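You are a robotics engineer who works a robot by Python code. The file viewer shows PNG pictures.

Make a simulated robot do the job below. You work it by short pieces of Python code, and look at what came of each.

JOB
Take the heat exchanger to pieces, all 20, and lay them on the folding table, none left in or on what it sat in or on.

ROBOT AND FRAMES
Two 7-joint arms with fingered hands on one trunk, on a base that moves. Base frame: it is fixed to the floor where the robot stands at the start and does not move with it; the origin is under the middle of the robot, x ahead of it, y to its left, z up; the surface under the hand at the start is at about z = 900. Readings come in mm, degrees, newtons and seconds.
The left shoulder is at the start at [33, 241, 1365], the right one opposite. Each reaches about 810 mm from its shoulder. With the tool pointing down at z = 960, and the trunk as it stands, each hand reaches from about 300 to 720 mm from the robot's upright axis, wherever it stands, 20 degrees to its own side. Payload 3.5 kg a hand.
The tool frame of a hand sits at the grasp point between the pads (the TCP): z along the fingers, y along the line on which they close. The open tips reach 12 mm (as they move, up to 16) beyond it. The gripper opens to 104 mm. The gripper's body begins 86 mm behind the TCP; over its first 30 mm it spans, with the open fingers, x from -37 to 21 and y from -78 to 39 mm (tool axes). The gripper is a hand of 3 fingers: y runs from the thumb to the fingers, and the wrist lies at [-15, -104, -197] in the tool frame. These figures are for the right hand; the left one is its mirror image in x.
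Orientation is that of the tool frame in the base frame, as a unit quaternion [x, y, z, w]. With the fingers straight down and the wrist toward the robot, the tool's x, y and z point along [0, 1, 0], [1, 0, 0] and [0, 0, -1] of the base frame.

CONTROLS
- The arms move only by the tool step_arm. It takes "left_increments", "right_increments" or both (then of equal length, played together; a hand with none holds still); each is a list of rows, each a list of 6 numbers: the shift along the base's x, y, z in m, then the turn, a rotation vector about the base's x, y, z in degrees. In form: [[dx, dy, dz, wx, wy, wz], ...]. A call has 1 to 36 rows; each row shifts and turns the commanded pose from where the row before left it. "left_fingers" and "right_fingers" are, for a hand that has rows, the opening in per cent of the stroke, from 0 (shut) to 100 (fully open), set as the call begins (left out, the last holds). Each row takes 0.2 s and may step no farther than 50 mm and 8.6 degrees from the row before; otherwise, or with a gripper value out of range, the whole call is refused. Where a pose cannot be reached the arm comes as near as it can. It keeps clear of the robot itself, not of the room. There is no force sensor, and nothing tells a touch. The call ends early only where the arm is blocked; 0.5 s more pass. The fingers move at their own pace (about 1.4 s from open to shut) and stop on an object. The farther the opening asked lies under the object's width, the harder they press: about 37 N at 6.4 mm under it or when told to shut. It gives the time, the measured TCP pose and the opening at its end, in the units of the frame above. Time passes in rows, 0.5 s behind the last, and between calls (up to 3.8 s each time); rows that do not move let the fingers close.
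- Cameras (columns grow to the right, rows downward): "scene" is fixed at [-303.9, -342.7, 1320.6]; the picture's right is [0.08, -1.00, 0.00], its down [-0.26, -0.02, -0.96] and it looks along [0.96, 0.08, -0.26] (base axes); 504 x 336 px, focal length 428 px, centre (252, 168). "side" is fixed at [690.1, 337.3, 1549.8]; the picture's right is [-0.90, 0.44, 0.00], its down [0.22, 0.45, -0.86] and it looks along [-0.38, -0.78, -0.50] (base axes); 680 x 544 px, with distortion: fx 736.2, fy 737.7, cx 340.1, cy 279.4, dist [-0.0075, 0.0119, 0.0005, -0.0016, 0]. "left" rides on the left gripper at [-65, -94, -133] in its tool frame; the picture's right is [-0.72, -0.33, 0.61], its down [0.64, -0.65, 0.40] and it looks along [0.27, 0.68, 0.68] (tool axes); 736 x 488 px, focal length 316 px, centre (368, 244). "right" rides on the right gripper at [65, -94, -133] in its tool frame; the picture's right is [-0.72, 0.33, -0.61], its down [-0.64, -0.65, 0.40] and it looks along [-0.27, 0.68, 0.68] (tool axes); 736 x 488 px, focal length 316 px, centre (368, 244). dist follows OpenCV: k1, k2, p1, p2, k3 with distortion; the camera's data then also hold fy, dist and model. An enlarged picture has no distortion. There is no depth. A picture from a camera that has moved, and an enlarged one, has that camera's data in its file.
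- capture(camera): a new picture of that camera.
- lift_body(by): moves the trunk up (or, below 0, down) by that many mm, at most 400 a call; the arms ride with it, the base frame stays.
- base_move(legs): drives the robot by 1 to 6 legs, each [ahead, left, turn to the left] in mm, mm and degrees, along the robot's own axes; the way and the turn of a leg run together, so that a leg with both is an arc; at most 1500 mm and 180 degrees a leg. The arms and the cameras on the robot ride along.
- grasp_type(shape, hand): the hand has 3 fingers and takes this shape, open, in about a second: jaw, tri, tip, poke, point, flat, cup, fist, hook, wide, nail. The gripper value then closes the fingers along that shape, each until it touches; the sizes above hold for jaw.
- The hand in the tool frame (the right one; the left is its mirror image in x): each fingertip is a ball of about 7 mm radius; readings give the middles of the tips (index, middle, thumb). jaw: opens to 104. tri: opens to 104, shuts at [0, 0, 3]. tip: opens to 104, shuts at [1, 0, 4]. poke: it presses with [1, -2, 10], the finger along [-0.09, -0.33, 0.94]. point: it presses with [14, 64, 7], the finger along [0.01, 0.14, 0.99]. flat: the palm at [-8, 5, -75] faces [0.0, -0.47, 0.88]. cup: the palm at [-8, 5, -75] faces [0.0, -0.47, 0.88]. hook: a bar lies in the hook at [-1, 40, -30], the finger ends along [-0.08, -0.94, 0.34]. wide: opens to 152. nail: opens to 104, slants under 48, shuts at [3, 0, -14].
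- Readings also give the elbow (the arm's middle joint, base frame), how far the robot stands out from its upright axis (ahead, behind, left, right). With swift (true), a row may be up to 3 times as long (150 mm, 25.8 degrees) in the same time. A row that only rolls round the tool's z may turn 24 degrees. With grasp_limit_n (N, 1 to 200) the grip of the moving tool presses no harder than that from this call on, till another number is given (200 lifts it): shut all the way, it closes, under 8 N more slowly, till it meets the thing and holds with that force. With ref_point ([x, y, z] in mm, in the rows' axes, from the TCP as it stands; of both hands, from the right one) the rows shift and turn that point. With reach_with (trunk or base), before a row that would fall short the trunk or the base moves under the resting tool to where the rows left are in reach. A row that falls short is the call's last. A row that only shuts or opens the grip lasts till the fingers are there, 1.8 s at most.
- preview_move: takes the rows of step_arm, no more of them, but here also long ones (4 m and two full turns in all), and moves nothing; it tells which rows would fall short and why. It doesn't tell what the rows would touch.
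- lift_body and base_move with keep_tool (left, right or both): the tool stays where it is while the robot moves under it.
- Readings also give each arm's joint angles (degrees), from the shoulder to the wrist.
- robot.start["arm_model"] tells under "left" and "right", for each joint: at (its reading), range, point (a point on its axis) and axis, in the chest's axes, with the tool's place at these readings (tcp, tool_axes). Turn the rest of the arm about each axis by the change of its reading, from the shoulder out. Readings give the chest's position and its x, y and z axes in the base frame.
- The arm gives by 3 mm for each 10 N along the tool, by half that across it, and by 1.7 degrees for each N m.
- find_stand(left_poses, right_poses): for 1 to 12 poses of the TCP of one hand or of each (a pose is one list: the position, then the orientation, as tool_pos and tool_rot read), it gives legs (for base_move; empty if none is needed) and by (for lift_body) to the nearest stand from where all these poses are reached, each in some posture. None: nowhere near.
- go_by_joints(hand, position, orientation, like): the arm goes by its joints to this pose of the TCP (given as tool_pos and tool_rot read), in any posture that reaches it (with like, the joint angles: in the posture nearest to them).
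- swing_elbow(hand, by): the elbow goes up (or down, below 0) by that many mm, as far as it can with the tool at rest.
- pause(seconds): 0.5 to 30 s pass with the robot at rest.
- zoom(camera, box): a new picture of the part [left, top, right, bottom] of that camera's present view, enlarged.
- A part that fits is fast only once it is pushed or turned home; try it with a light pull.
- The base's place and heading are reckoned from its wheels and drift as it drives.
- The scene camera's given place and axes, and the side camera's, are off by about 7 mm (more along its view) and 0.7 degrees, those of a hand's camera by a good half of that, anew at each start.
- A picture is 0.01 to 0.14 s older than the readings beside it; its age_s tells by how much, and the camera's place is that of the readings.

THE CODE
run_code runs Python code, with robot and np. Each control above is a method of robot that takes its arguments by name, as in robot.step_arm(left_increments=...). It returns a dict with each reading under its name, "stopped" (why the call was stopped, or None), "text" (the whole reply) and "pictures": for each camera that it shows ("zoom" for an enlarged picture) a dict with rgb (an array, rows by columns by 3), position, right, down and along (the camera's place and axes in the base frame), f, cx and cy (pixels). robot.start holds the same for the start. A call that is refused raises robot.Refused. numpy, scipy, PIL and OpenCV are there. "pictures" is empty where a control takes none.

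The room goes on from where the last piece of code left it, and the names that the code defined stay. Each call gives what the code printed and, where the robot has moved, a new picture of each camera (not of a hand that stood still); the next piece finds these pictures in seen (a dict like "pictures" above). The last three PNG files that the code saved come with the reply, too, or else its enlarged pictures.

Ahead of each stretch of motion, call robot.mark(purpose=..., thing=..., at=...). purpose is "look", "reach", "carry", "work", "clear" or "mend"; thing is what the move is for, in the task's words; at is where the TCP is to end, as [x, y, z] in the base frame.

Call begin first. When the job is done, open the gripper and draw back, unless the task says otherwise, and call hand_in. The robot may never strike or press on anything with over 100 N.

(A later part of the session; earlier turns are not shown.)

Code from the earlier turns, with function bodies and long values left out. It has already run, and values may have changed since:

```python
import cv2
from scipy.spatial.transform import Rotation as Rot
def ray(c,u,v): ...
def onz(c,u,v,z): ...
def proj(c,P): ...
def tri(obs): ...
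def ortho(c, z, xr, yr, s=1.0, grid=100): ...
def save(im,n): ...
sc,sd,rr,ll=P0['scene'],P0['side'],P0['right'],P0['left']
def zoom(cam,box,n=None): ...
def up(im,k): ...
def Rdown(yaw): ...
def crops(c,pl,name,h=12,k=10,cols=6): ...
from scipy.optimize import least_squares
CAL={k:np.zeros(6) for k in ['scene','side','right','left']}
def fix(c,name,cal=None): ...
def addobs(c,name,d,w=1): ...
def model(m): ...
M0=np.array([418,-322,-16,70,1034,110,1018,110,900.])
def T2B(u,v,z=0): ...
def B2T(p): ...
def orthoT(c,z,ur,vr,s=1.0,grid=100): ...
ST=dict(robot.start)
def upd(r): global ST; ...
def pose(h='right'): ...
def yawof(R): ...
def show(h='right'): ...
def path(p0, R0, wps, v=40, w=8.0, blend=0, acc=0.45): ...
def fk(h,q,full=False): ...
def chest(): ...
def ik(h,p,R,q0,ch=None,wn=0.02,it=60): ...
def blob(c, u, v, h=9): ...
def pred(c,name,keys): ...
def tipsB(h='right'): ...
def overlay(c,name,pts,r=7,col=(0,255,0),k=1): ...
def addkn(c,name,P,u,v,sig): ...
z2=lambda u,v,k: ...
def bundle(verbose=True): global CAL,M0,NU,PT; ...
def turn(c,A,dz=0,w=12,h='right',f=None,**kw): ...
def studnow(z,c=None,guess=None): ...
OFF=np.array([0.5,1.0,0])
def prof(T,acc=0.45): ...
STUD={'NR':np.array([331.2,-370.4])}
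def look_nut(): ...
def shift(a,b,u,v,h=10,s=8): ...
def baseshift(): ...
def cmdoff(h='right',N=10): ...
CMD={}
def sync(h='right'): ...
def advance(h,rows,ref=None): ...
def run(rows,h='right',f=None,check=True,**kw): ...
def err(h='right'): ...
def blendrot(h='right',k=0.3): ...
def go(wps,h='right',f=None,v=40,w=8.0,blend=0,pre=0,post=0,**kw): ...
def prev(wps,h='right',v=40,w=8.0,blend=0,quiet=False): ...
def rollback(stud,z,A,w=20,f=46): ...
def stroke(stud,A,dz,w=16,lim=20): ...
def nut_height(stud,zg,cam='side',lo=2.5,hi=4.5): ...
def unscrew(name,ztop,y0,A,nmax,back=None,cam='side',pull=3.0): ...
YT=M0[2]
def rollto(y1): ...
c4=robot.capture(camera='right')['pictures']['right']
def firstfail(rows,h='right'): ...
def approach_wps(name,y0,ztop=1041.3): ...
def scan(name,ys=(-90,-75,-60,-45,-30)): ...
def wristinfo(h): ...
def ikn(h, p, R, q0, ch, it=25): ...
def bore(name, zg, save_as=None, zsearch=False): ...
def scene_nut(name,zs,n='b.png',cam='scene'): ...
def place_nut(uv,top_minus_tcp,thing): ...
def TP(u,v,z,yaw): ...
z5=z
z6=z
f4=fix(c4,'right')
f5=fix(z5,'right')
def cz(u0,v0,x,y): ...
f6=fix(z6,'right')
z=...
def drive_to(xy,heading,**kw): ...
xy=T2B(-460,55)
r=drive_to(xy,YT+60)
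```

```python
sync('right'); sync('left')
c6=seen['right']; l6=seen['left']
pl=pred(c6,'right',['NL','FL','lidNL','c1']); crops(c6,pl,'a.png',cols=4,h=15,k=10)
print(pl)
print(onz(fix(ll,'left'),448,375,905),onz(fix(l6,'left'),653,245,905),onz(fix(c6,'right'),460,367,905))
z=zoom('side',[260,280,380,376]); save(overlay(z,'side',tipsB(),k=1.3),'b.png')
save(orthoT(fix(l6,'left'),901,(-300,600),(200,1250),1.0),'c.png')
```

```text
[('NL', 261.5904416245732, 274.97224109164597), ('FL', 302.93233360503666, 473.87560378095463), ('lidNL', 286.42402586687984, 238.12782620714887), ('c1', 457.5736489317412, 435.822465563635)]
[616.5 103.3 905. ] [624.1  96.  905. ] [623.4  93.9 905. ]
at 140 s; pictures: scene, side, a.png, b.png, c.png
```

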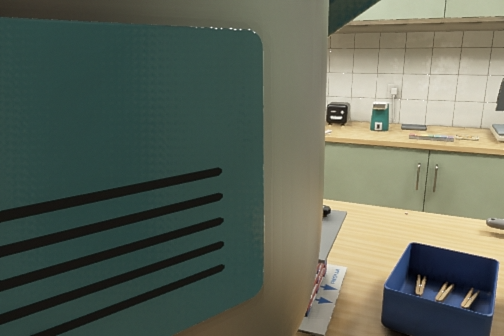

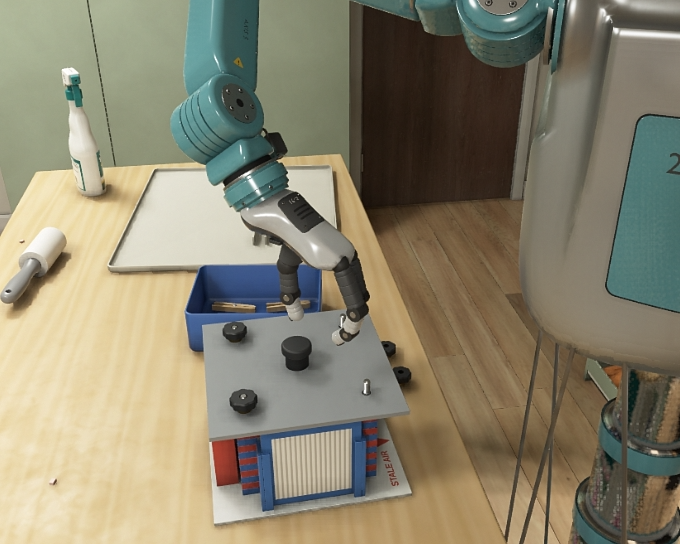

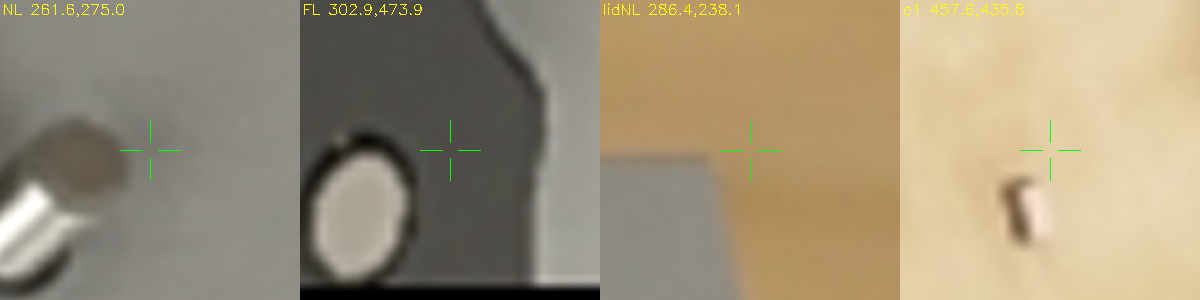

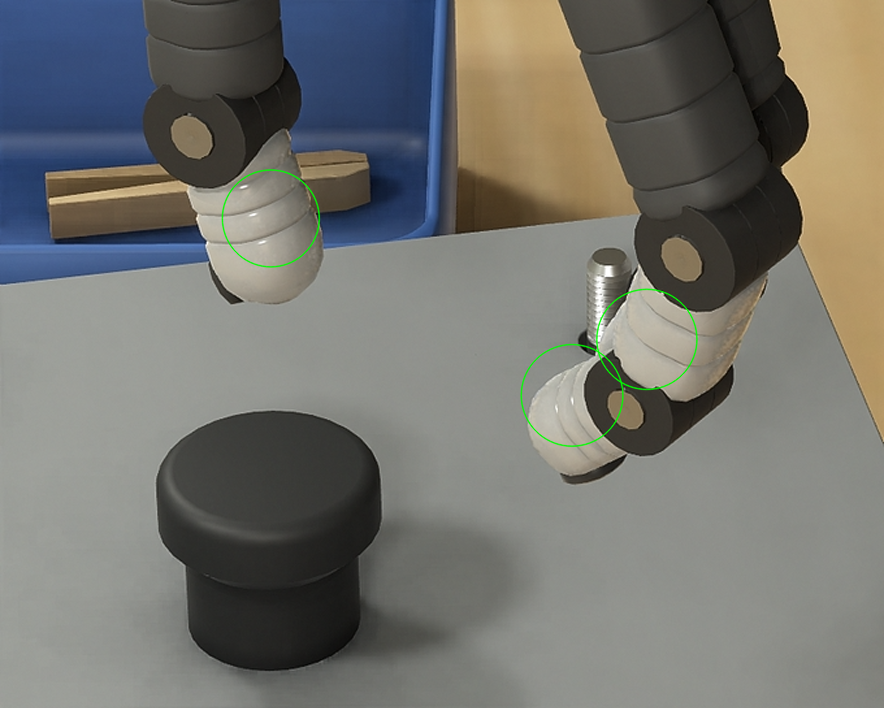

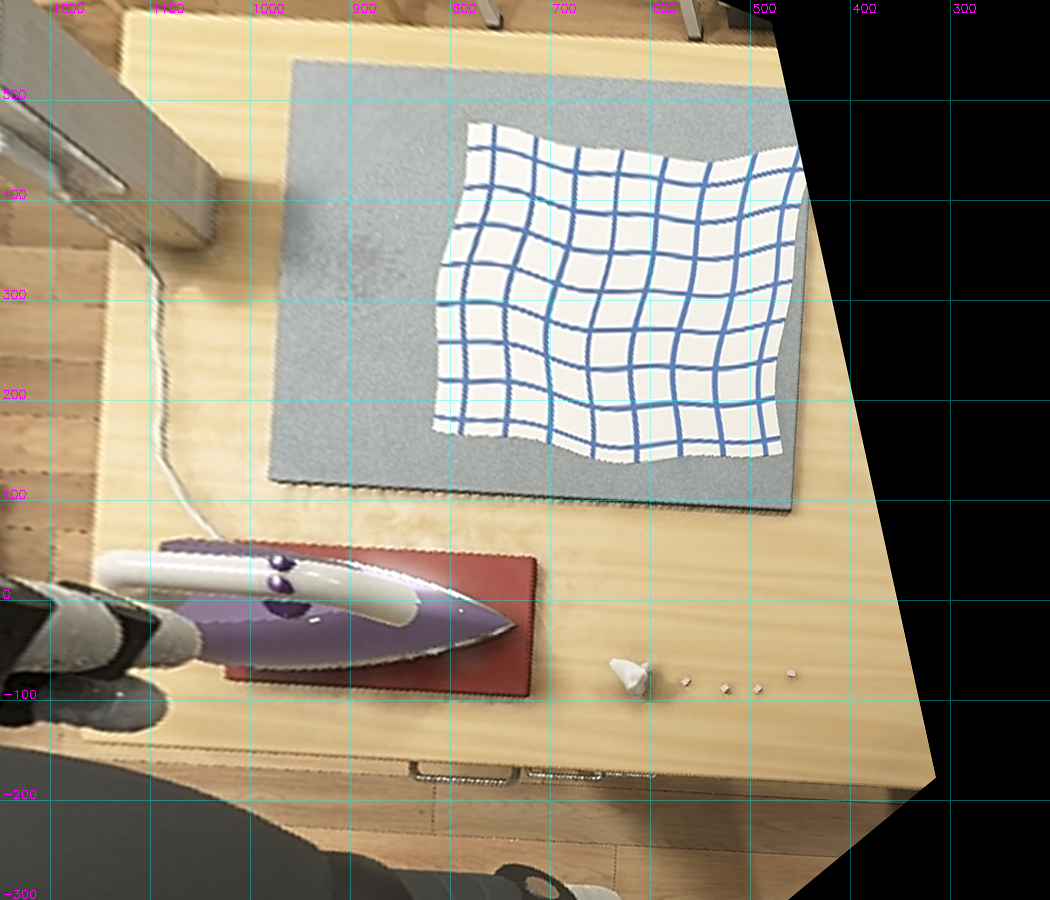

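```python
PTW={k:v.copy() for k,v in PT.items()}; M0W=M0.copy(); STUDW={k:v.copy() for k,v in STUD.items()}
PTW['mat']=onz(fix(ll,'left'),448,375,905)
ODO=np.zeros(3)
def W2O(P,o=None):
    o=ODO if o is None else o; P=np.array(P,float); C=np.array([M0W[0],M0W[1],0])
    return Rot.from_rotvec([0,0,np.radians(o[2])]).apply(P-C)+C+[o[0],o[1],0]
_fix=fix
def fix(c,name,cal=None):
    o=_fix(c,name,cal)
    if name in('scene','side'):
        Rz=Rot.from_rotvec([0,0,np.radians(ODO[2])]); o['position']=W2O(o['position'])
        for k in('right','down','along'): o[k]=Rz.apply(o[k])
    return o
def setodo(o):
    global ODO,PT,M0,STUD,YT
    ODO=np.array(o,float); PT={k:W2O(v) for k,v in PTW.items()}; M0=M0W.copy(); M0[:3]+=ODO; YT=M0[2]
    STUD={k:W2O([*v,0])[:2] for k,v in STUDW.items()}
def fitodo(obs,prior=(10,10,1.0)):
    cams={}; 
    for o in obs: cams.setdefault(id(o[0]),len(cams))
    def res(x):
        r=list((x[:3]-ODO)/prior)+list((x[3:].reshape(-1,6)/[.7,.7,.7,.2,.2,.2]).ravel())
        for c,n,k,u,v in obs:
            i=cams[id(c)]; P=PTW[k] if isinstance(k,str) else k
            r+=list((proj(_fix(c,n,{n:CAL[n]+x[3+6*i:9+6*i]}),W2O(P,x[:3]))-[u,v])/(0.6*c['f']/316))
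        return np.array(r)
    s=least_squares(res,np.r_[ODO,np.zeros(6*len(cams))]); print('odo',np.round(s.x[:3],2).tolist(),'rms',np.sqrt(np.mean(s.fun**2)).round(2),'sd',np.round(np.sqrt(np.diag(np.linalg.inv(s.jac.T@s.jac)))[:3],2).tolist())
    setodo(s.x[:3])
fitodo([(c6,'right','NL',254.6,276.1),(c6,'right','FL',294,480.4),(c6,'right','lidNL',282.1,238.6),(c6,'right','c1',455.9,441.8),(c6,'right','mat',460,367),(l6,'left','mat',653,245),(l6,'left','c1',*proj(_fix(l6,'left'),PTW['c1']+[7,-7,0]))][:6])
z=zoom('side',[260,280,380,376]); save(overlay(z,'side',tipsB(),k=1.3),'b.png')
def approach_wps(name,y0,ztop=1041.3,ya=None):
    p,R=CMD['right']; ya=yawof(R) if ya is None else ya
    q=np.array([*STUD[name],ztop-2.0])-Rdown(y0).apply(OFF); dy=y0-ya
    if p[2]>1080: return [(q+[0,0,46],[0,0,dy]),(q,None,18)]
    return [(np.array([p[0],p[1],1085.]),None),(q+[0,0,46],[0,0,dy]),(q,None,18)]
scan('FL',(-75,-45,-15,15,45,75,105))
```

```text
odo [-2.47, -5.51, -0.95] rms 0.72 sd [0.92, 0.86, 0.18]
FL -75 16 approach fails row 6  joint 4 at its end (1 is at the shoulder)
FL -45 15 approach fails row 7  joint 4 at its end (1 is at the shoulder)
FL -15 13 ok all 
FL 15 11 max yaw 355  joint 3, 5 at its end (1 is at the shoulder)
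FL 45 9 ok all 
FL 75 7 ok all 
FL 105 6 ok all
at 140 s; pictures: scene, side, b.png
```

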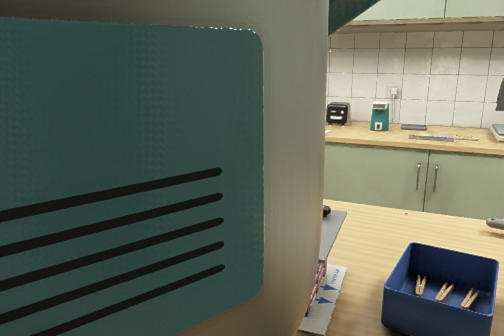

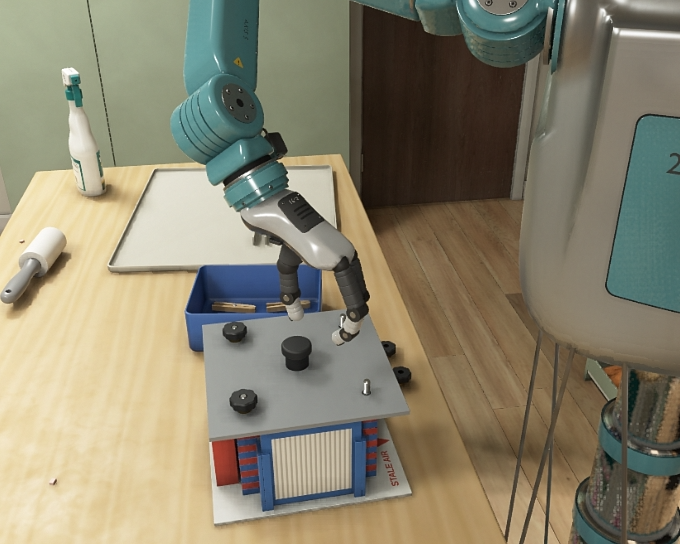

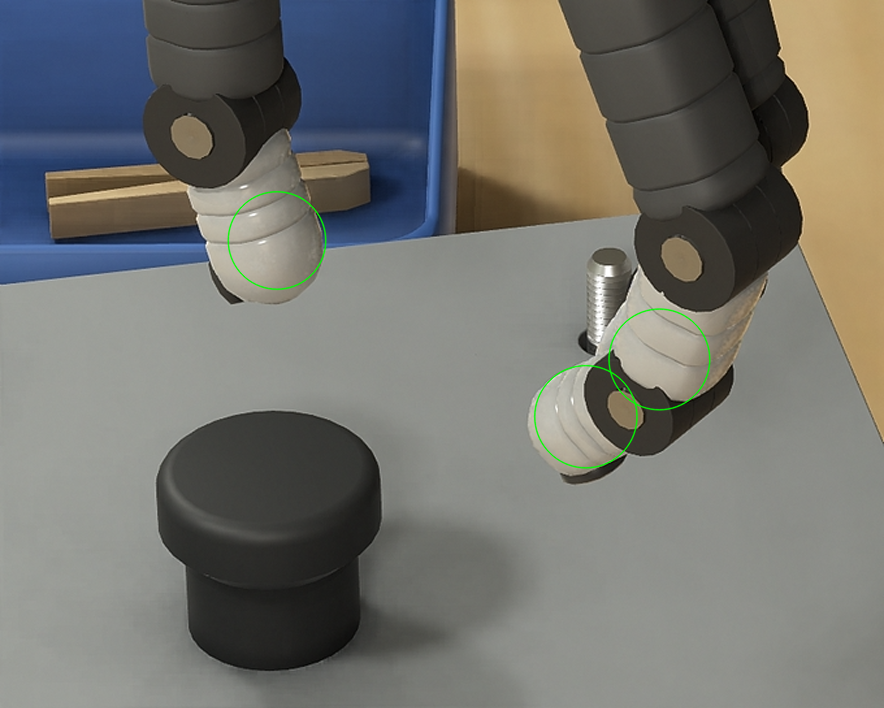

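```python
def roundtrip(name,y0,A,ya=None):
    rows=path(*CMD['right'],approach_wps(name,y0,ya=ya),v=70,w=16,blend=15); n=len(rows); m=(36-n)//3
    return firstfail(rows+[[0,0,0,0,0,A/m]]*m+[[0,0,0,0,0,-A/m]]*m+[[0,0,0,0,0,A/m]]*m),n,m
for y0 in (45,60,75,90,105,119): print(y0,roundtrip('FL',y0,345))
c,C=chest(); q1=np.array(ST['right_joint angles'])
for y in (100,75,100,130,160,190,220,250,280,310,340,370,400,420):
    q1,e,el=ikn('right',[*STUD['FL'],1040],Rdown(y),q1,(c,C)); print(y,q1.round(),round(e,1),B2T(el).round())
```

```text
45 ((27, 'joint 7 at its end (1 is at the shoulder)'), 9, 9)
60 ((26, 'joint 7 at its end (1 is at the shoulder)'), 8, 9)
75 ((None, ''), 7, 9)
90 ((None, ''), 6, 10)
105 ((None, ''), 6, 10)
119 ((None, ''), 6, 10)
100 [ 34.  98. -76. 103. -36.  33.  85.] 0.0 [  24. -191. 1431.]
75 [ 27. 103. -77. 113. -30.  10. 100.] 0.0 [  18. -198. 1454.]
100 [ 34.  98. -76. 103. -36.  33.  85.] 0.0 [  24. -191. 1431.]
130 [ 36.  90. -70.  92. -47.  59.  72.] 0.0 [  37. -167. 1397.]
160 [ 41.  81. -67.  86. -61.  80.  58.] 0.0 [  46. -136. 1365.]
190 [ 50.  75. -72.  86. -74.  94.  41.] 0.0 [  51. -105. 1350.]
220 [ 60.  72. -84.  92. -85. 100.  25.] 0.0 [  56.  -84. 1353.]
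250 [ 68.  71. -96. 103. -99. 101.   9.] 0.0 [  58.  -76. 1362.]
280 [  72.   73. -103.  115. -116.  100.   -8.] 0.0 [  58.  -86. 1369.]
310 [  68.   79. -105.  126. -136.   96.  -28.] 0.0 [  52. -117. 1374.]
340 [  60.   88. -102.  133. -156.   81.  -51.] 0.0 [  38. -163. 1389.]
370 [  57.   98. -104.  133. -164.   56.  -73.] 24.0 [  17. -203. 1417.]
400 [  77.  107. -120.  126. -159.   27. -114.] 0.0 [ -11. -240. 1414.]
420 [  44.  104.  -92.  119. -138.    7. -144.] 0.0 [   8. -214. 1447.]
at 140 s; pictures: scene, side
```

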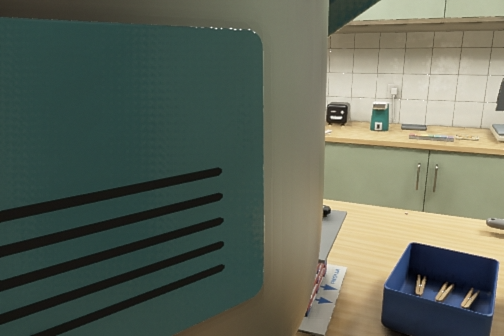

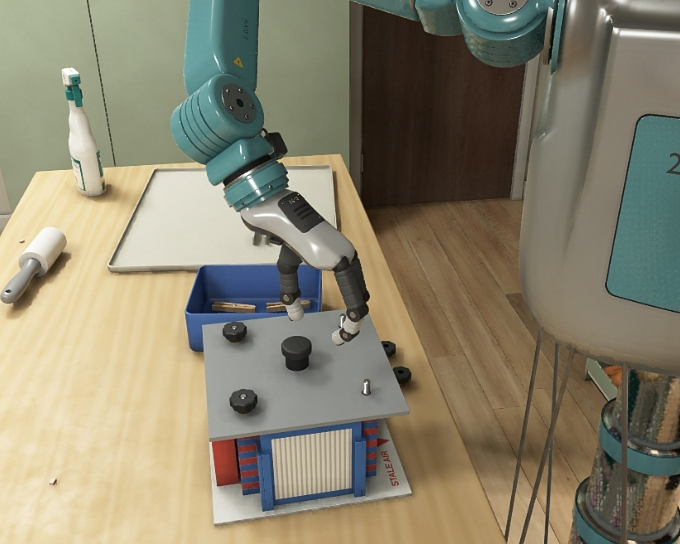

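```python
for y0,A in ((-15,345),(0,330),(0,315),(15,315),(15,306)): print(y0,A,roundtrip('FL',y0,A))
q1=np.array(ST['right_joint angles'])
for y in (100,75,50,25,0,-15,0,25,50):
    q1,e,el=ikn('right',[*STUD['FL'],1040],Rdown(y),q1,(c,C)); print(y,q1.round(),round(e,1),B2T(el).round())
```

```text
-15 345 ((None, ''), 13, 7)
0 330 ((None, ''), 12, 8)
0 315 ((None, ''), 12, 8)
15 315 ((None, ''), 11, 8)
15 306 ((None, ''), 11, 8)
100 [ 34.  98. -76. 103. -36.  33.  85.] 0.0 [  24. -191. 1431.]
75 [ 27. 103. -77. 113. -30.  10. 100.] 0.0 [  18. -198. 1454.]
50 [ 11. 106. -67. 122. -18. -16. 109.] 0.0 [  22. -184. 1472.]
25 [  8. 103. -63. 130.  -1. -40. 113.] 0.0 [  27. -180. 1459.]
0 [ 12.  96. -60. 133.  14. -64. 120.] 0.0 [  32. -177. 1422.]
-15 [ 14.  90. -57. 133.  21. -78. 126.] 0.0 [  35. -170. 1394.]
0 [ 12.  96. -61. 133.  14. -64. 119.] 0.0 [  32. -177. 1422.]
25 [ 11. 103. -65. 130.  -0. -40. 111.] 0.0 [  26. -183. 1457.]
50 [ 15. 106. -69. 122. -15. -15. 105.] 0.0 [  21. -188. 1469.]
at 140 s; pictures: scene, side
```

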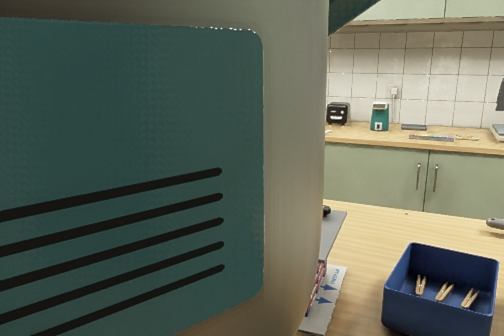

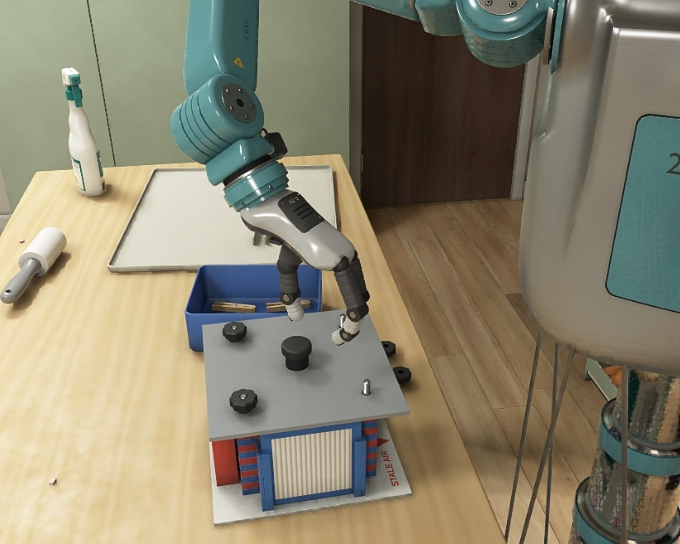

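```python
wps=approach_wps('FL',-10)
robot.mark(purpose='reach',thing='far left nut',at=wps[-1][0].tolist())
go(wps,blend=15,f=46); show(); print(err())
STRIP=[]; print(bore('FL',1041.3)); save(np.hstack(STRIP),'a.png')
```

```text
right t 144.8 p [ 499.1 -281.3 1039.9] T [  69.    68.3 1039.9] yaw -10.0 z [  0.1   0.1 -57.3] open 46.3 tips [[6.2, 30.7, 3.8], [-10.1, 31.4, 3.8], [-0.1, -31.1, 2.6]] q [-23.6, 95.6, -24.2, 133.9, 18.4, -71.6, 128.2] elb [408.5, -492.1, 1417.0]
(array([ 0.7, -0.2,  0.6]), array([0. , 0.1, 0. ]))
(0.25, array([0.6, 2.2]), 1040.0)
at 145 s; pictures: scene, right, side, a.png
```

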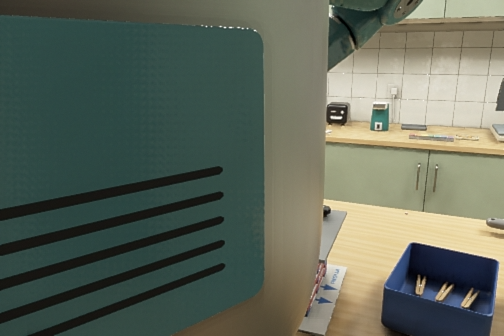

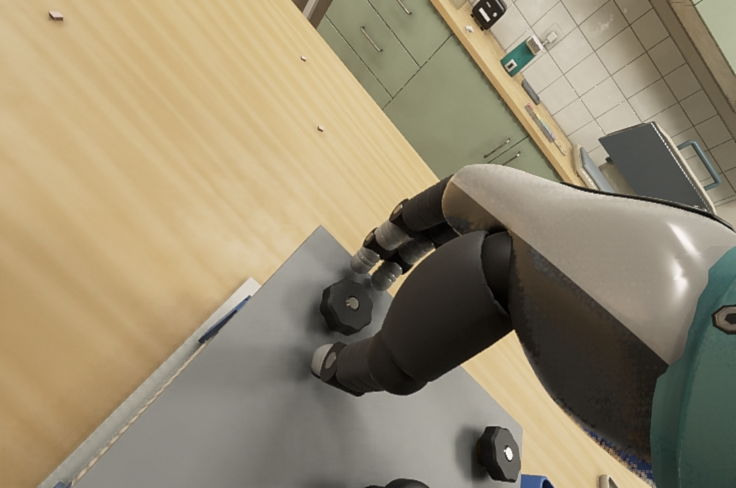

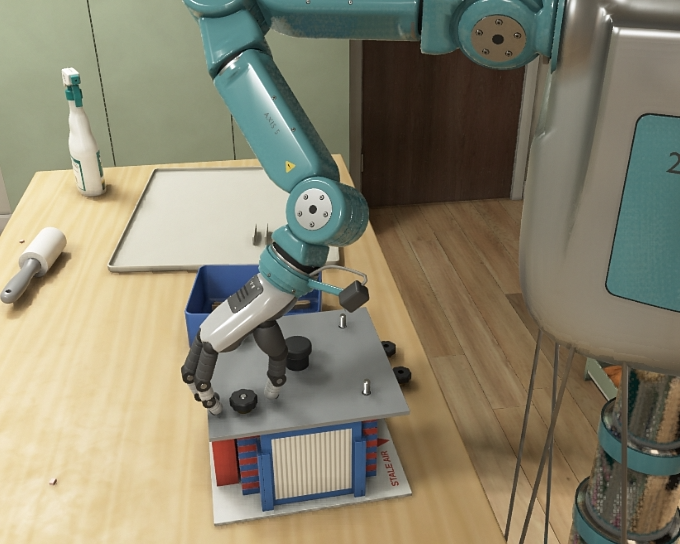

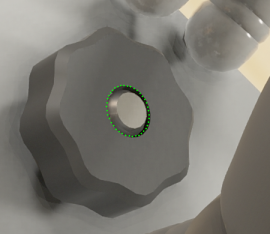

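```python
c7=seen['right']
pl=pred(c7,'right',['FL','FR','lidFL','bFL','c1','c2','c3']); crops(c7,pl,'a.png',cols=4,h=12,k=10)
print([(k,round(u,1),round(v,1)) for k,u,v in pl], blob(c7,352,301,8), blob(c7,508,453,8))
OO=[(c6,'right','NL',254.6,276.1),(c6,'right','FL',294,480.4),(c6,'right','lidNL',282.1,238.6),(c6,'right','c1',455.9,441.8),(c6,'right','mat',460,367),(l6,'left','mat',653,245)]
```

```text
[('FL', 355.8, 305.1), ('FR', 509.3, 455.0), ('lidFL', 322.8, 227.1), ('bFL', 253.2, 277.2), ('c1', 62.4, 17.4), ('c2', 306.3, 59.8), ('c3', 322.9, 129.6)] (np.float64(352.6192041007317), np.float64(302.62028883784245)) (np.float64(508.54079396005847), np.float64(452.99223697028737))
at 145 s; pictures: a.png
```

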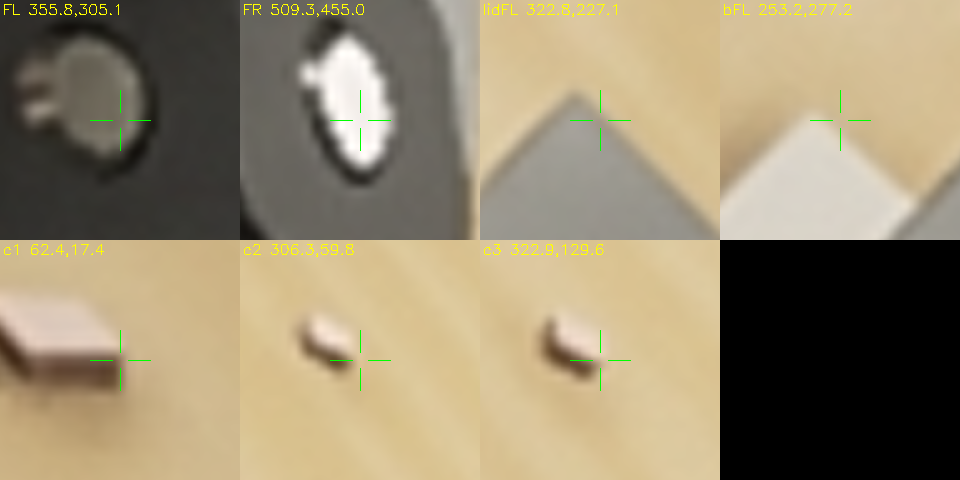

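```python
OO+=[(c7,'right','FL',353.6,302.8),(c7,'right','FR',509,453.2),(c7,'right','lidFL',320.5,224.2),(c7,'right','bFL',250.2,276),(c7,'right','c2',303.3,56.8),(c7,'right','c3',320.6,127)]
s0=STUD['FL'].copy(); fitodo(OO); print(STUD['FL']-s0)
def softsync(h='right',k=0.6):
    p,R=pose(h); q=p+cmdoff(h,6).mean(0); CMD[h][0]=CMD[h][0]+k*(q-CMD[h][0])
def unscrew_all(name,A,n,last,thing):
    robot.mark(purpose='work',thing=thing+': unscrew',at=[*map(float,STUD[name]),1047.])
    zt=1041.3
    for i in range(n+1):
        a=A if i<n else last
        if i: softsync(); rollback(STUD[name],zt-2.6,A); blendrot()
        stroke(STUD[name],a,1.25*a/360+(3.0 if i==n else 0),w=18); zt+=1.25*a/360
        print(i,err()[0],pose()[0],ST['right_opening'],bore(name,zt),round(zt,1))
    return zt
STRIP=[]
zt=unscrew_all('FL',335,4,190,'far left nut'); show(); save(np.hstack(STRIP),'a.png'); scene_nut('FL',[1023.6,zt,zt+3],cam='side')
```

```text
odo [-2.71, -4.63, -0.79] rms 0.71 sd [0.62, 0.61, 0.14]
[-0.4  1.1]
0 [-0.3 -1.4  1. ] [ 497.6 -282.1 1041.5] 18.3 (0.3, array([0. , 0.8]), 1041.6) 1042.5
1 [-1.  -0.2  1.7] [ 497.  -279.7 1042.7] 19.6 (0.18, array([-0.8,  1.6]), 1041.6) 1043.6
2 [-0.1  1.   1.3] [ 497.9 -278.5 1043.5] 20.0 (0.16, array([0.6, 0.8]), 1044.2) 1044.8
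3 [ 0.6 -0.5  1.2] [ 498.6 -280.  1044.6] 18.9 (0.23, array([0.6, 1.6]), 1044.5) 1046.0
4 [0.7 0.1 0.8] [ 500.8 -279.1 1047.8] 20.6 (0.3, array([-3.6,  4.4]), 1052.8) 1046.6
right t 203.9 p [ 500.8 -279.1 1047.8] T [  70.6   69.9 1047.8] yaw 179.7 z [ -0.3  -0.2 -57.3] open 20.6 tips [[6.0, 18.7, 4.1], [-11.1, 15.9, 3.8], [-0.2, -18.5, 3.5]] q [52.4, 77.4, -75.3, 85.9, -67.8, 90.6, 47.6] elb [432.8, -451.0, 1359.8]
at 204 s; pictures: scene, right, side, a.png, b.png
```

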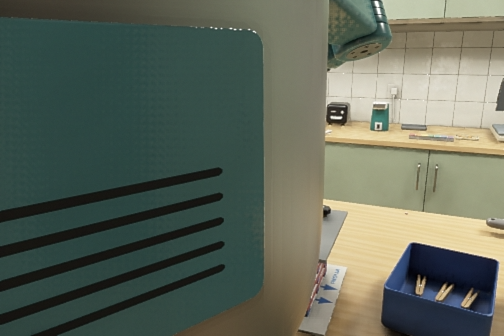

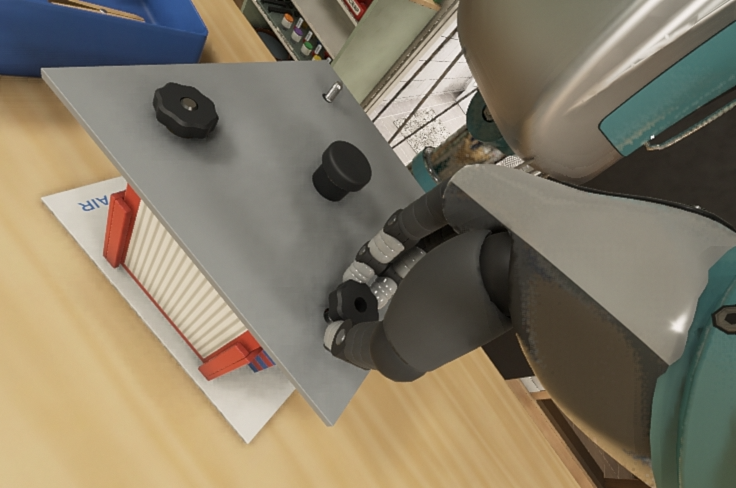

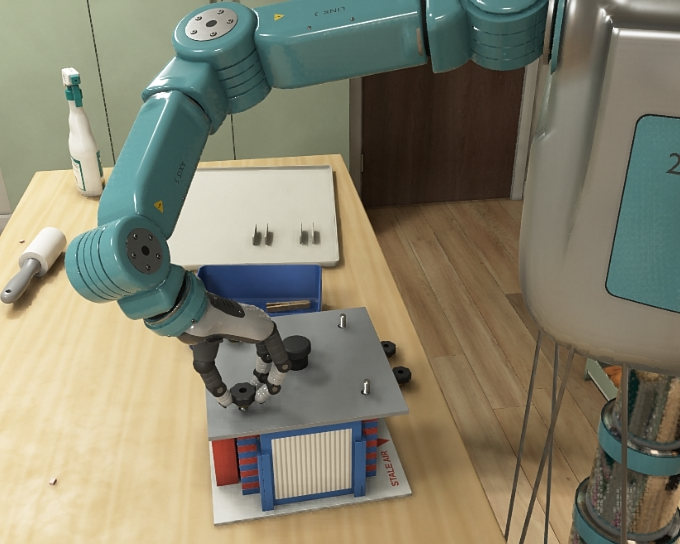

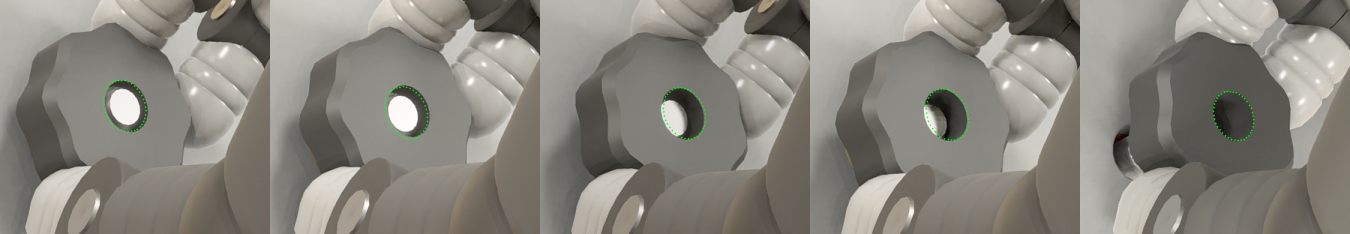

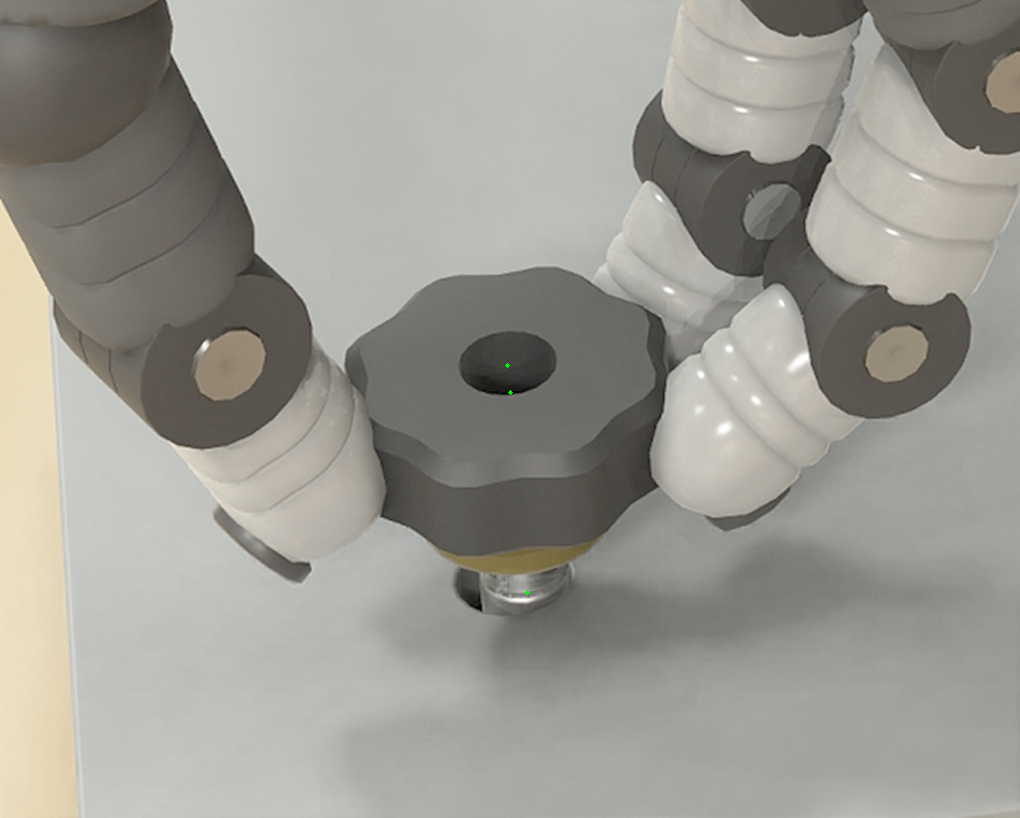

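```python
def place_nut(uv,top_minus_tcp,thing,ya=None):
    p,R=CMD['right']; tgt=T2B(*uv,900.4+17.7-top_minus_tcp)
    dy=(YT+90)-(yawof(R)%360 if ya is None else ya)
    wps=[(p+[0,0,28],None,16),(p+[0,0,44],None),(np.array([tgt[0],tgt[1],p[2]+44]),[0,0,dy]),(tgt+[0,0,12],None),(tgt,None,10)]
    rows=path(p,R,wps,blend=12)
    k,why=firstfail(path(p,R,wps,v=60,w=14,blend=12))
    if k: print('fail',k,why); return
    robot.mark(purpose='carry',thing=thing,at=tgt.tolist())
    run(rows); print(err()); show()
    return tgt
softsync(); tgt=place_nut((-157,-31),2.3,'far left nut')
```

```text
fail 9 joint 4 at its end (1 is at the shoulder)
at 204 s; pictures: scene, side
```

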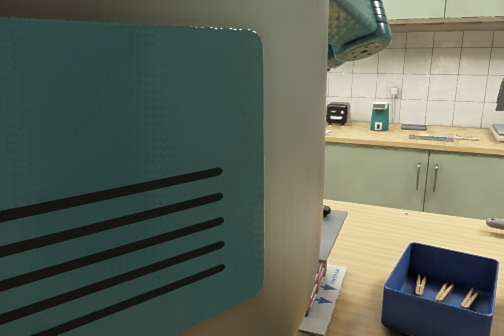

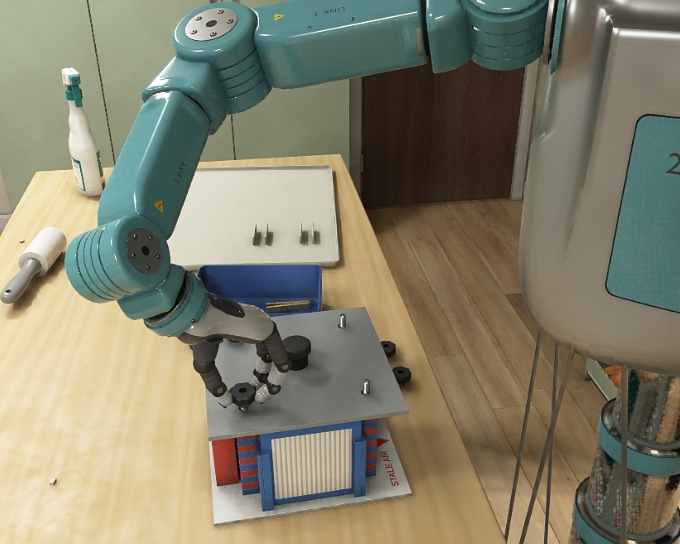

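```python
def place_nut(uv,top_minus_tcp,thing,yawT=180,ya=None,via=None):
    p,R=CMD['right']; tgt=T2B(*uv,900.4+17.7-top_minus_tcp)
    dy=(YT+yawT)-(yawof(R)%360 if ya is None else ya)
    wps=[(p+[0,0,22],None,16),(p+[0,0,36],None),(np.array([tgt[0],tgt[1],p[2]+36]),[0,0,dy]),(tgt+[0,0,12],None),(tgt,None,10)]
    rows=path(p,R,wps,blend=14)
    k,why=firstfail(rows)
    if k: print('fail',k,why); return
    robot.mark(purpose='carry',thing=thing,at=tgt.tolist())
    run(rows); print(err()); show()
    return tgt
tgt=place_nut((78,-168),2.3,'far left nut')
```

```text
(array([-0.9, -0.7, -1.6]), array([-0.1,  0.1, -0.2]))
right t 207.4 p [ 440.6 -510.3  914.2] T [  77.3 -168.9  914.2] yaw 163.6 z [ -0.   -0.2 -57.3] open 21.6 tips [[6.0, 16.9, 3.6], [-11.4, 16.5, 3.2], [1.8, -19.6, 3.1]] q [35.7, 81.8, -108.9, 61.1, -32.2, 63.6, 4.0] elb [402.7, -485.0, 1353.4]
at 207 s; pictures: scene, right, side
```

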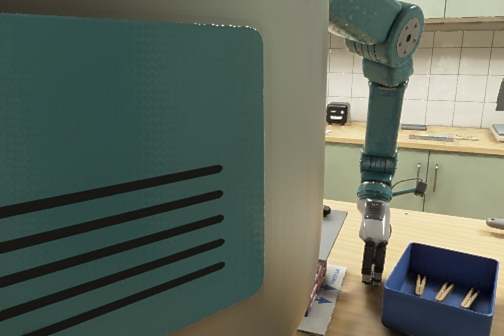

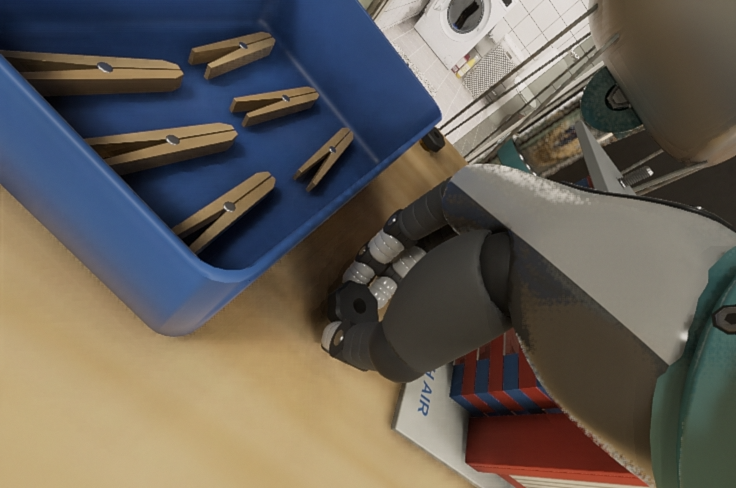

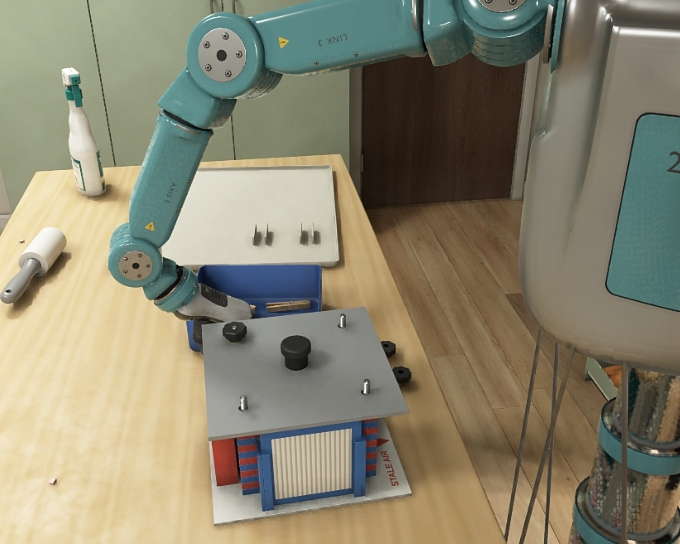

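```python
print(ST['chest position'])
for y0,A in ((-15,335),(0,335),(15,335),(75,335),(100,335)): print(y0,A,roundtrip('FR',y0,A))
```

```text
[-8.1, -140.5, 1415.0]
-15 335 ((None, ''), 18, 6)
0 335 ((23, 'joint 5 at its end (1 is at the shoulder)'), 17, 6)
15 335 ((22, 'joint 5 at its end (1 is at the shoulder)'), 16, 6)
75 335 ((19, 'joint 5 at its end (1 is at the shoulder)'), 12, 8)
100 335 ((17, 'joint 5 at its end (1 is at the shoulder)'), 11, 8)
at 207 s; pictures: scene, side
```

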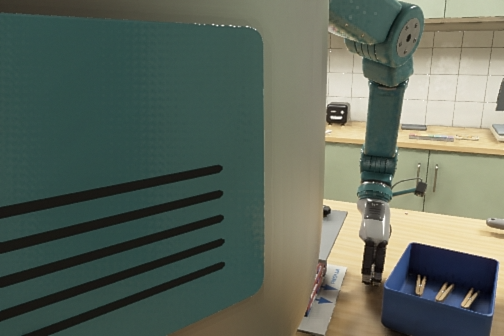

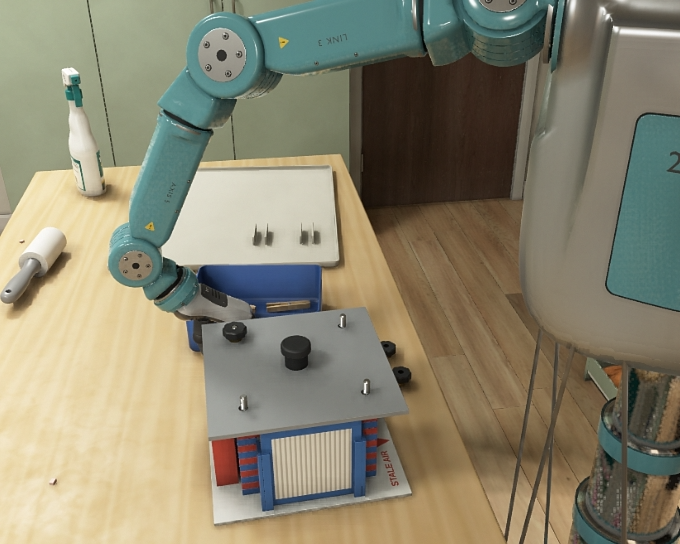

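```python
print(roundtrip('FR',-20,330))
wps=approach_wps('FR',-20); wps[0]=(wps[0][0]+[0,0,-8],None); wps[1]=(wps[1][0]+[0,0,-8],wps[1][1])
robot.mark(purpose='clear',thing='far left nut',at=wps[0][0].tolist())
go([(wps[0][0]-[0,0,0],None)],f=46,pre=1)
robot.mark(purpose='reach',thing='far right nut',at=wps[-1][0].tolist())
go(wps[1:],blend=12); show(); print(err())
STRIP=[]; print(bore('FR',1041.3)); save(np.hstack(STRIP),'a.png')
```

```text
((None, ''), 18, 6)
right t 216.1 p [ 460.3 -412.6 1039.9] T [  69.   -69.6 1039.9] yaw -20.4 z [  0.3   0.  -57.3] open 45.6 tips [[6.1, 30.8, 4.5], [-10.8, 30.7, 4.8], [0.8, -31.7, 3.0]] q [87.7, 123.5, -135.4, 136.4, 9.7, -63.7, 110.1] elb [251.3, -591.9, 1404.0]
(array([ 0.9, -0.1,  0.6]), array([-0.1, -0.3, -0.4]))
(0.29, array([0.6, 2.4]), 1039.4)
at 216 s; pictures: scene, right, side, a.png
```

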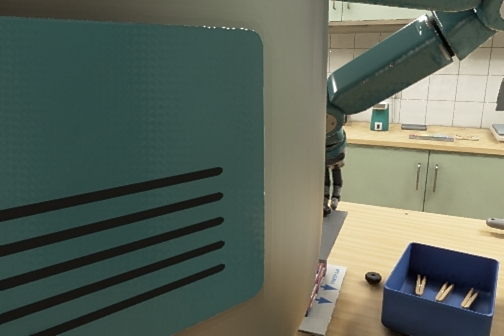

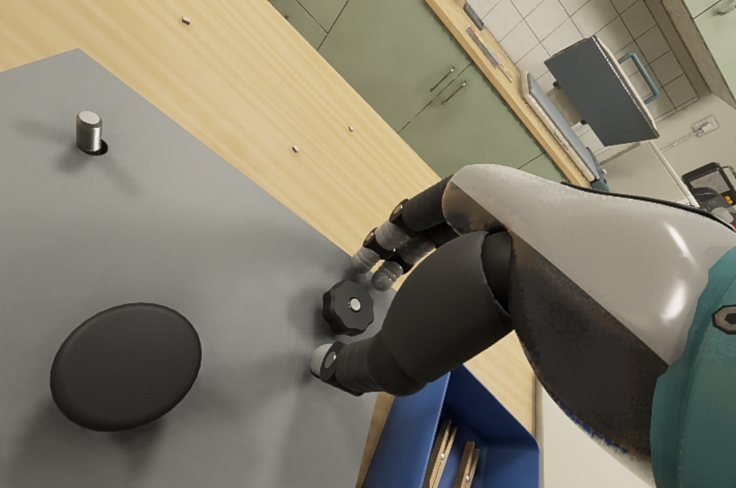

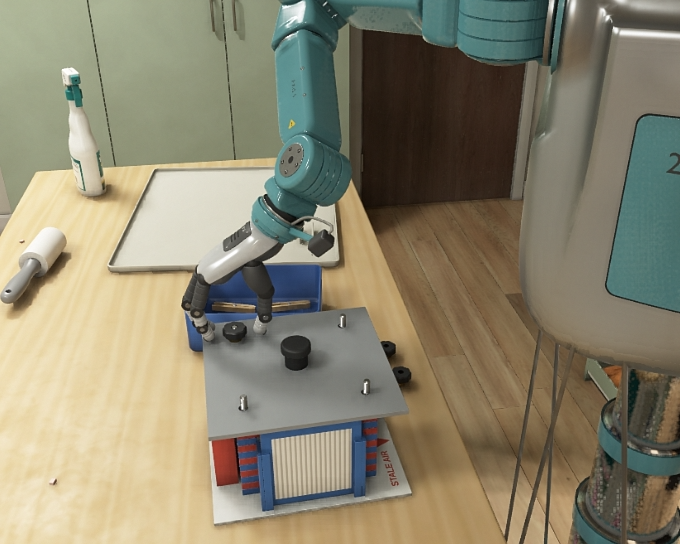

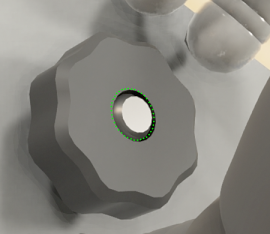

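```python
STUD['FR']=STUD['FR']+[0.2,1.5]
STRIP=[]
zt=unscrew_all('FR',330,4,210,'far right nut'); show(); save(np.hstack(STRIP),'a.png'); scene_nut('FR',[1023.6,zt,zt+3],cam='side')
```

```text
0 [-0.7 -1.9 -0.1] [ 458.1 -413.6 1040.3] 19.1 (0.29, array([ 0.2, -0.6]), 1043.2) 1042.4
1 [2.2 0.2 0.9] [ 461.9 -410.3 1041.9] 19.9 (0.19, array([-0.2, -1.4]), 1045.2) 1043.6
2 [ 1.4 -1.2  0.3] [ 461.1 -411.7 1042.4] 20.0 (0.16, array([-0.4, -0.4]), 1045.1) 1044.7
3 [-1.  -0.2 -0.1] [ 458.7 -410.7 1043.2] 19.8 (0.2, array([-0.6, -1. ]), 1047.0) 1045.9
4 [-1.  -2.2  0.2] [ 460.6 -412.4 1047.2] 20.9 (0.3, array([-2.2,  1.4]), 1049.6) 1046.6
right t 265.4 p [ 460.6 -412.4 1047.2] T [  69.2  -69.3 1047.2] yaw -169.9 z [ -0.4   0.  -57.3] open 20.9 tips [[5.9, 16.1, 4.1], [-11.5, 15.8, 4.0], [-0.2, -18.5, 1.5]] q [52.5, 95.8, -88.7, 96.4, -69.7, 84.8, 27.2] elb [386.8, -516.2, 1414.4]
at 265 s; pictures: scene, right, side, a.png, b.png
```

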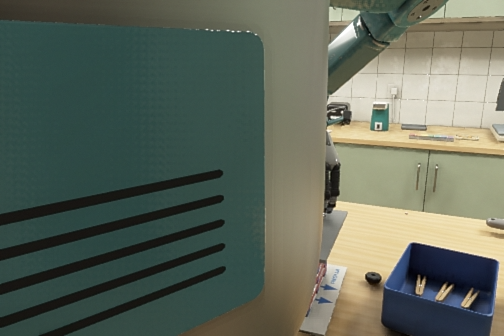

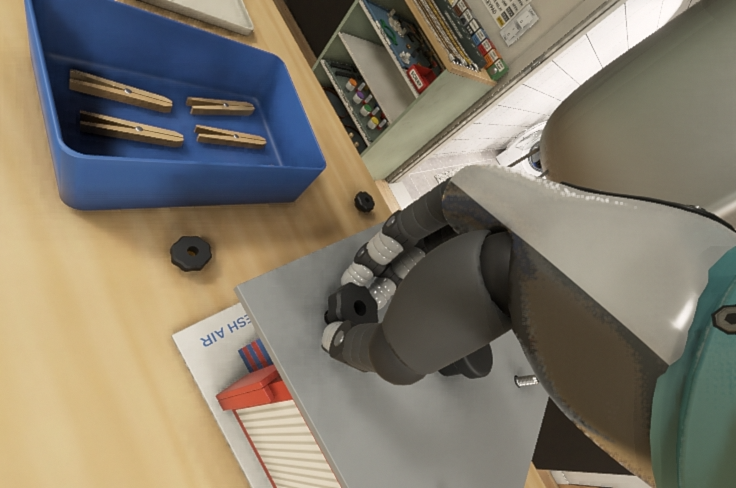

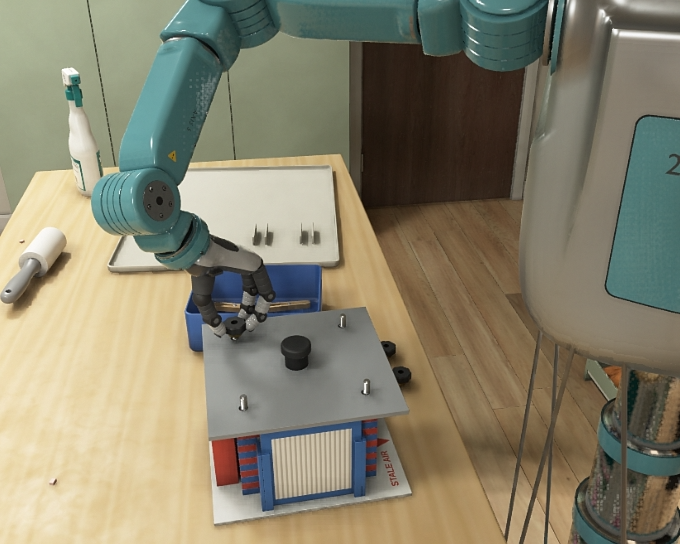

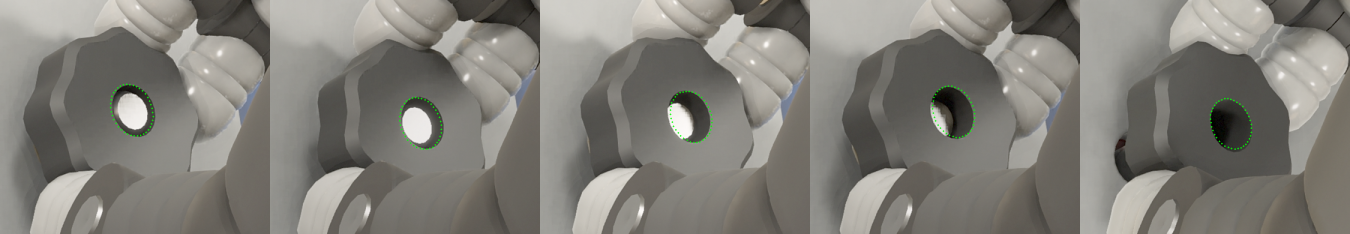

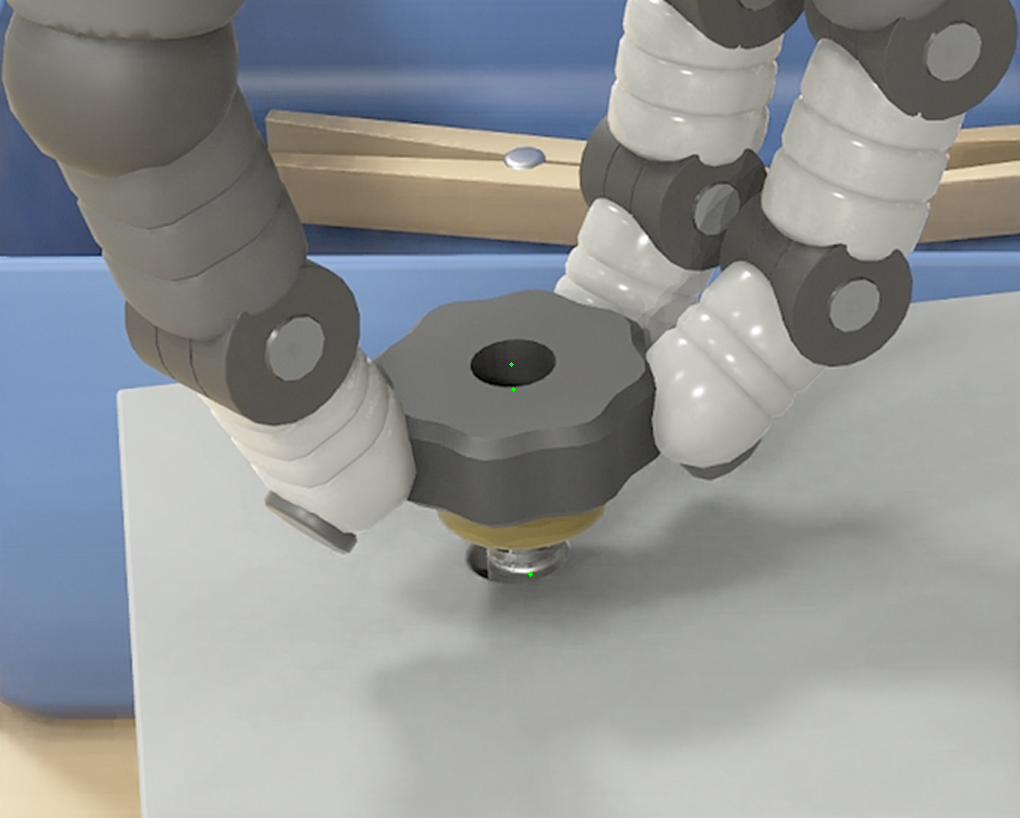

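```python
softsync(); tgt=place_nut((10,-161),2.7,'far right nut')
robot.mark(purpose='clear',thing='far right nut',at=[float(tgt[0]),float(tgt[1]),1085.])
go([(np.array([tgt[0],tgt[1],1085.]),None)],f=46,pre=1); show()
z=zoom('side',[260,320,335,380]); cf=fix(z,'side'); im=(255*(z['rgb']/255.)**0.6).astype(np.uint8)
th=np.linspace(0,2*np.pi,60); ring=np.stack([np.cos(th),np.sin(th),0*th],1)
for r_,zz in [(14,1023.6),(18,1043.5),(18,1053.5)]:
    for q in proj(cf,T2B(0,0,zz)+r_*ring): cv2.circle(im,(int(q[0]),int(q[1])),1,(0,255,0),-1)
save(im,'a.png')
```

```text
(array([ 1.6, -0.7,  0.3]), array([0.1, 0.1, 0.1]))
right t 268.2 p [ 379.7 -484.6  915.7] T [  11.7 -161.2  915.7] yaw 163.9 z [ -0.1   0.1 -57.3] open 20.3 tips [[5.9, 14.6, 4.0], [-11.6, 15.8, 3.4], [-0.9, -20.2, 2.9]] q [52.4, 88.8, -127.2, 83.0, -38.1, 50.0, 11.8] elb [394.7, -504.5, 1379.1]
right t 271.0 p [ 377.6 -483.6 1085.4] T [   9.4 -160.8 1085.4] yaw 163.9 z [  0.    0.  -57.3] open 47.5 tips [[5.4, 31.2, 4.4], [-10.9, 30.7, 3.9], [-0.2, -31.8, 2.7]] q [53.0, 118.6, -100.6, 107.3, -57.0, 72.8, 29.7] elb [302.5, -567.0, 1485.1]
at 271 s; pictures: scene, right, side, a.png
```

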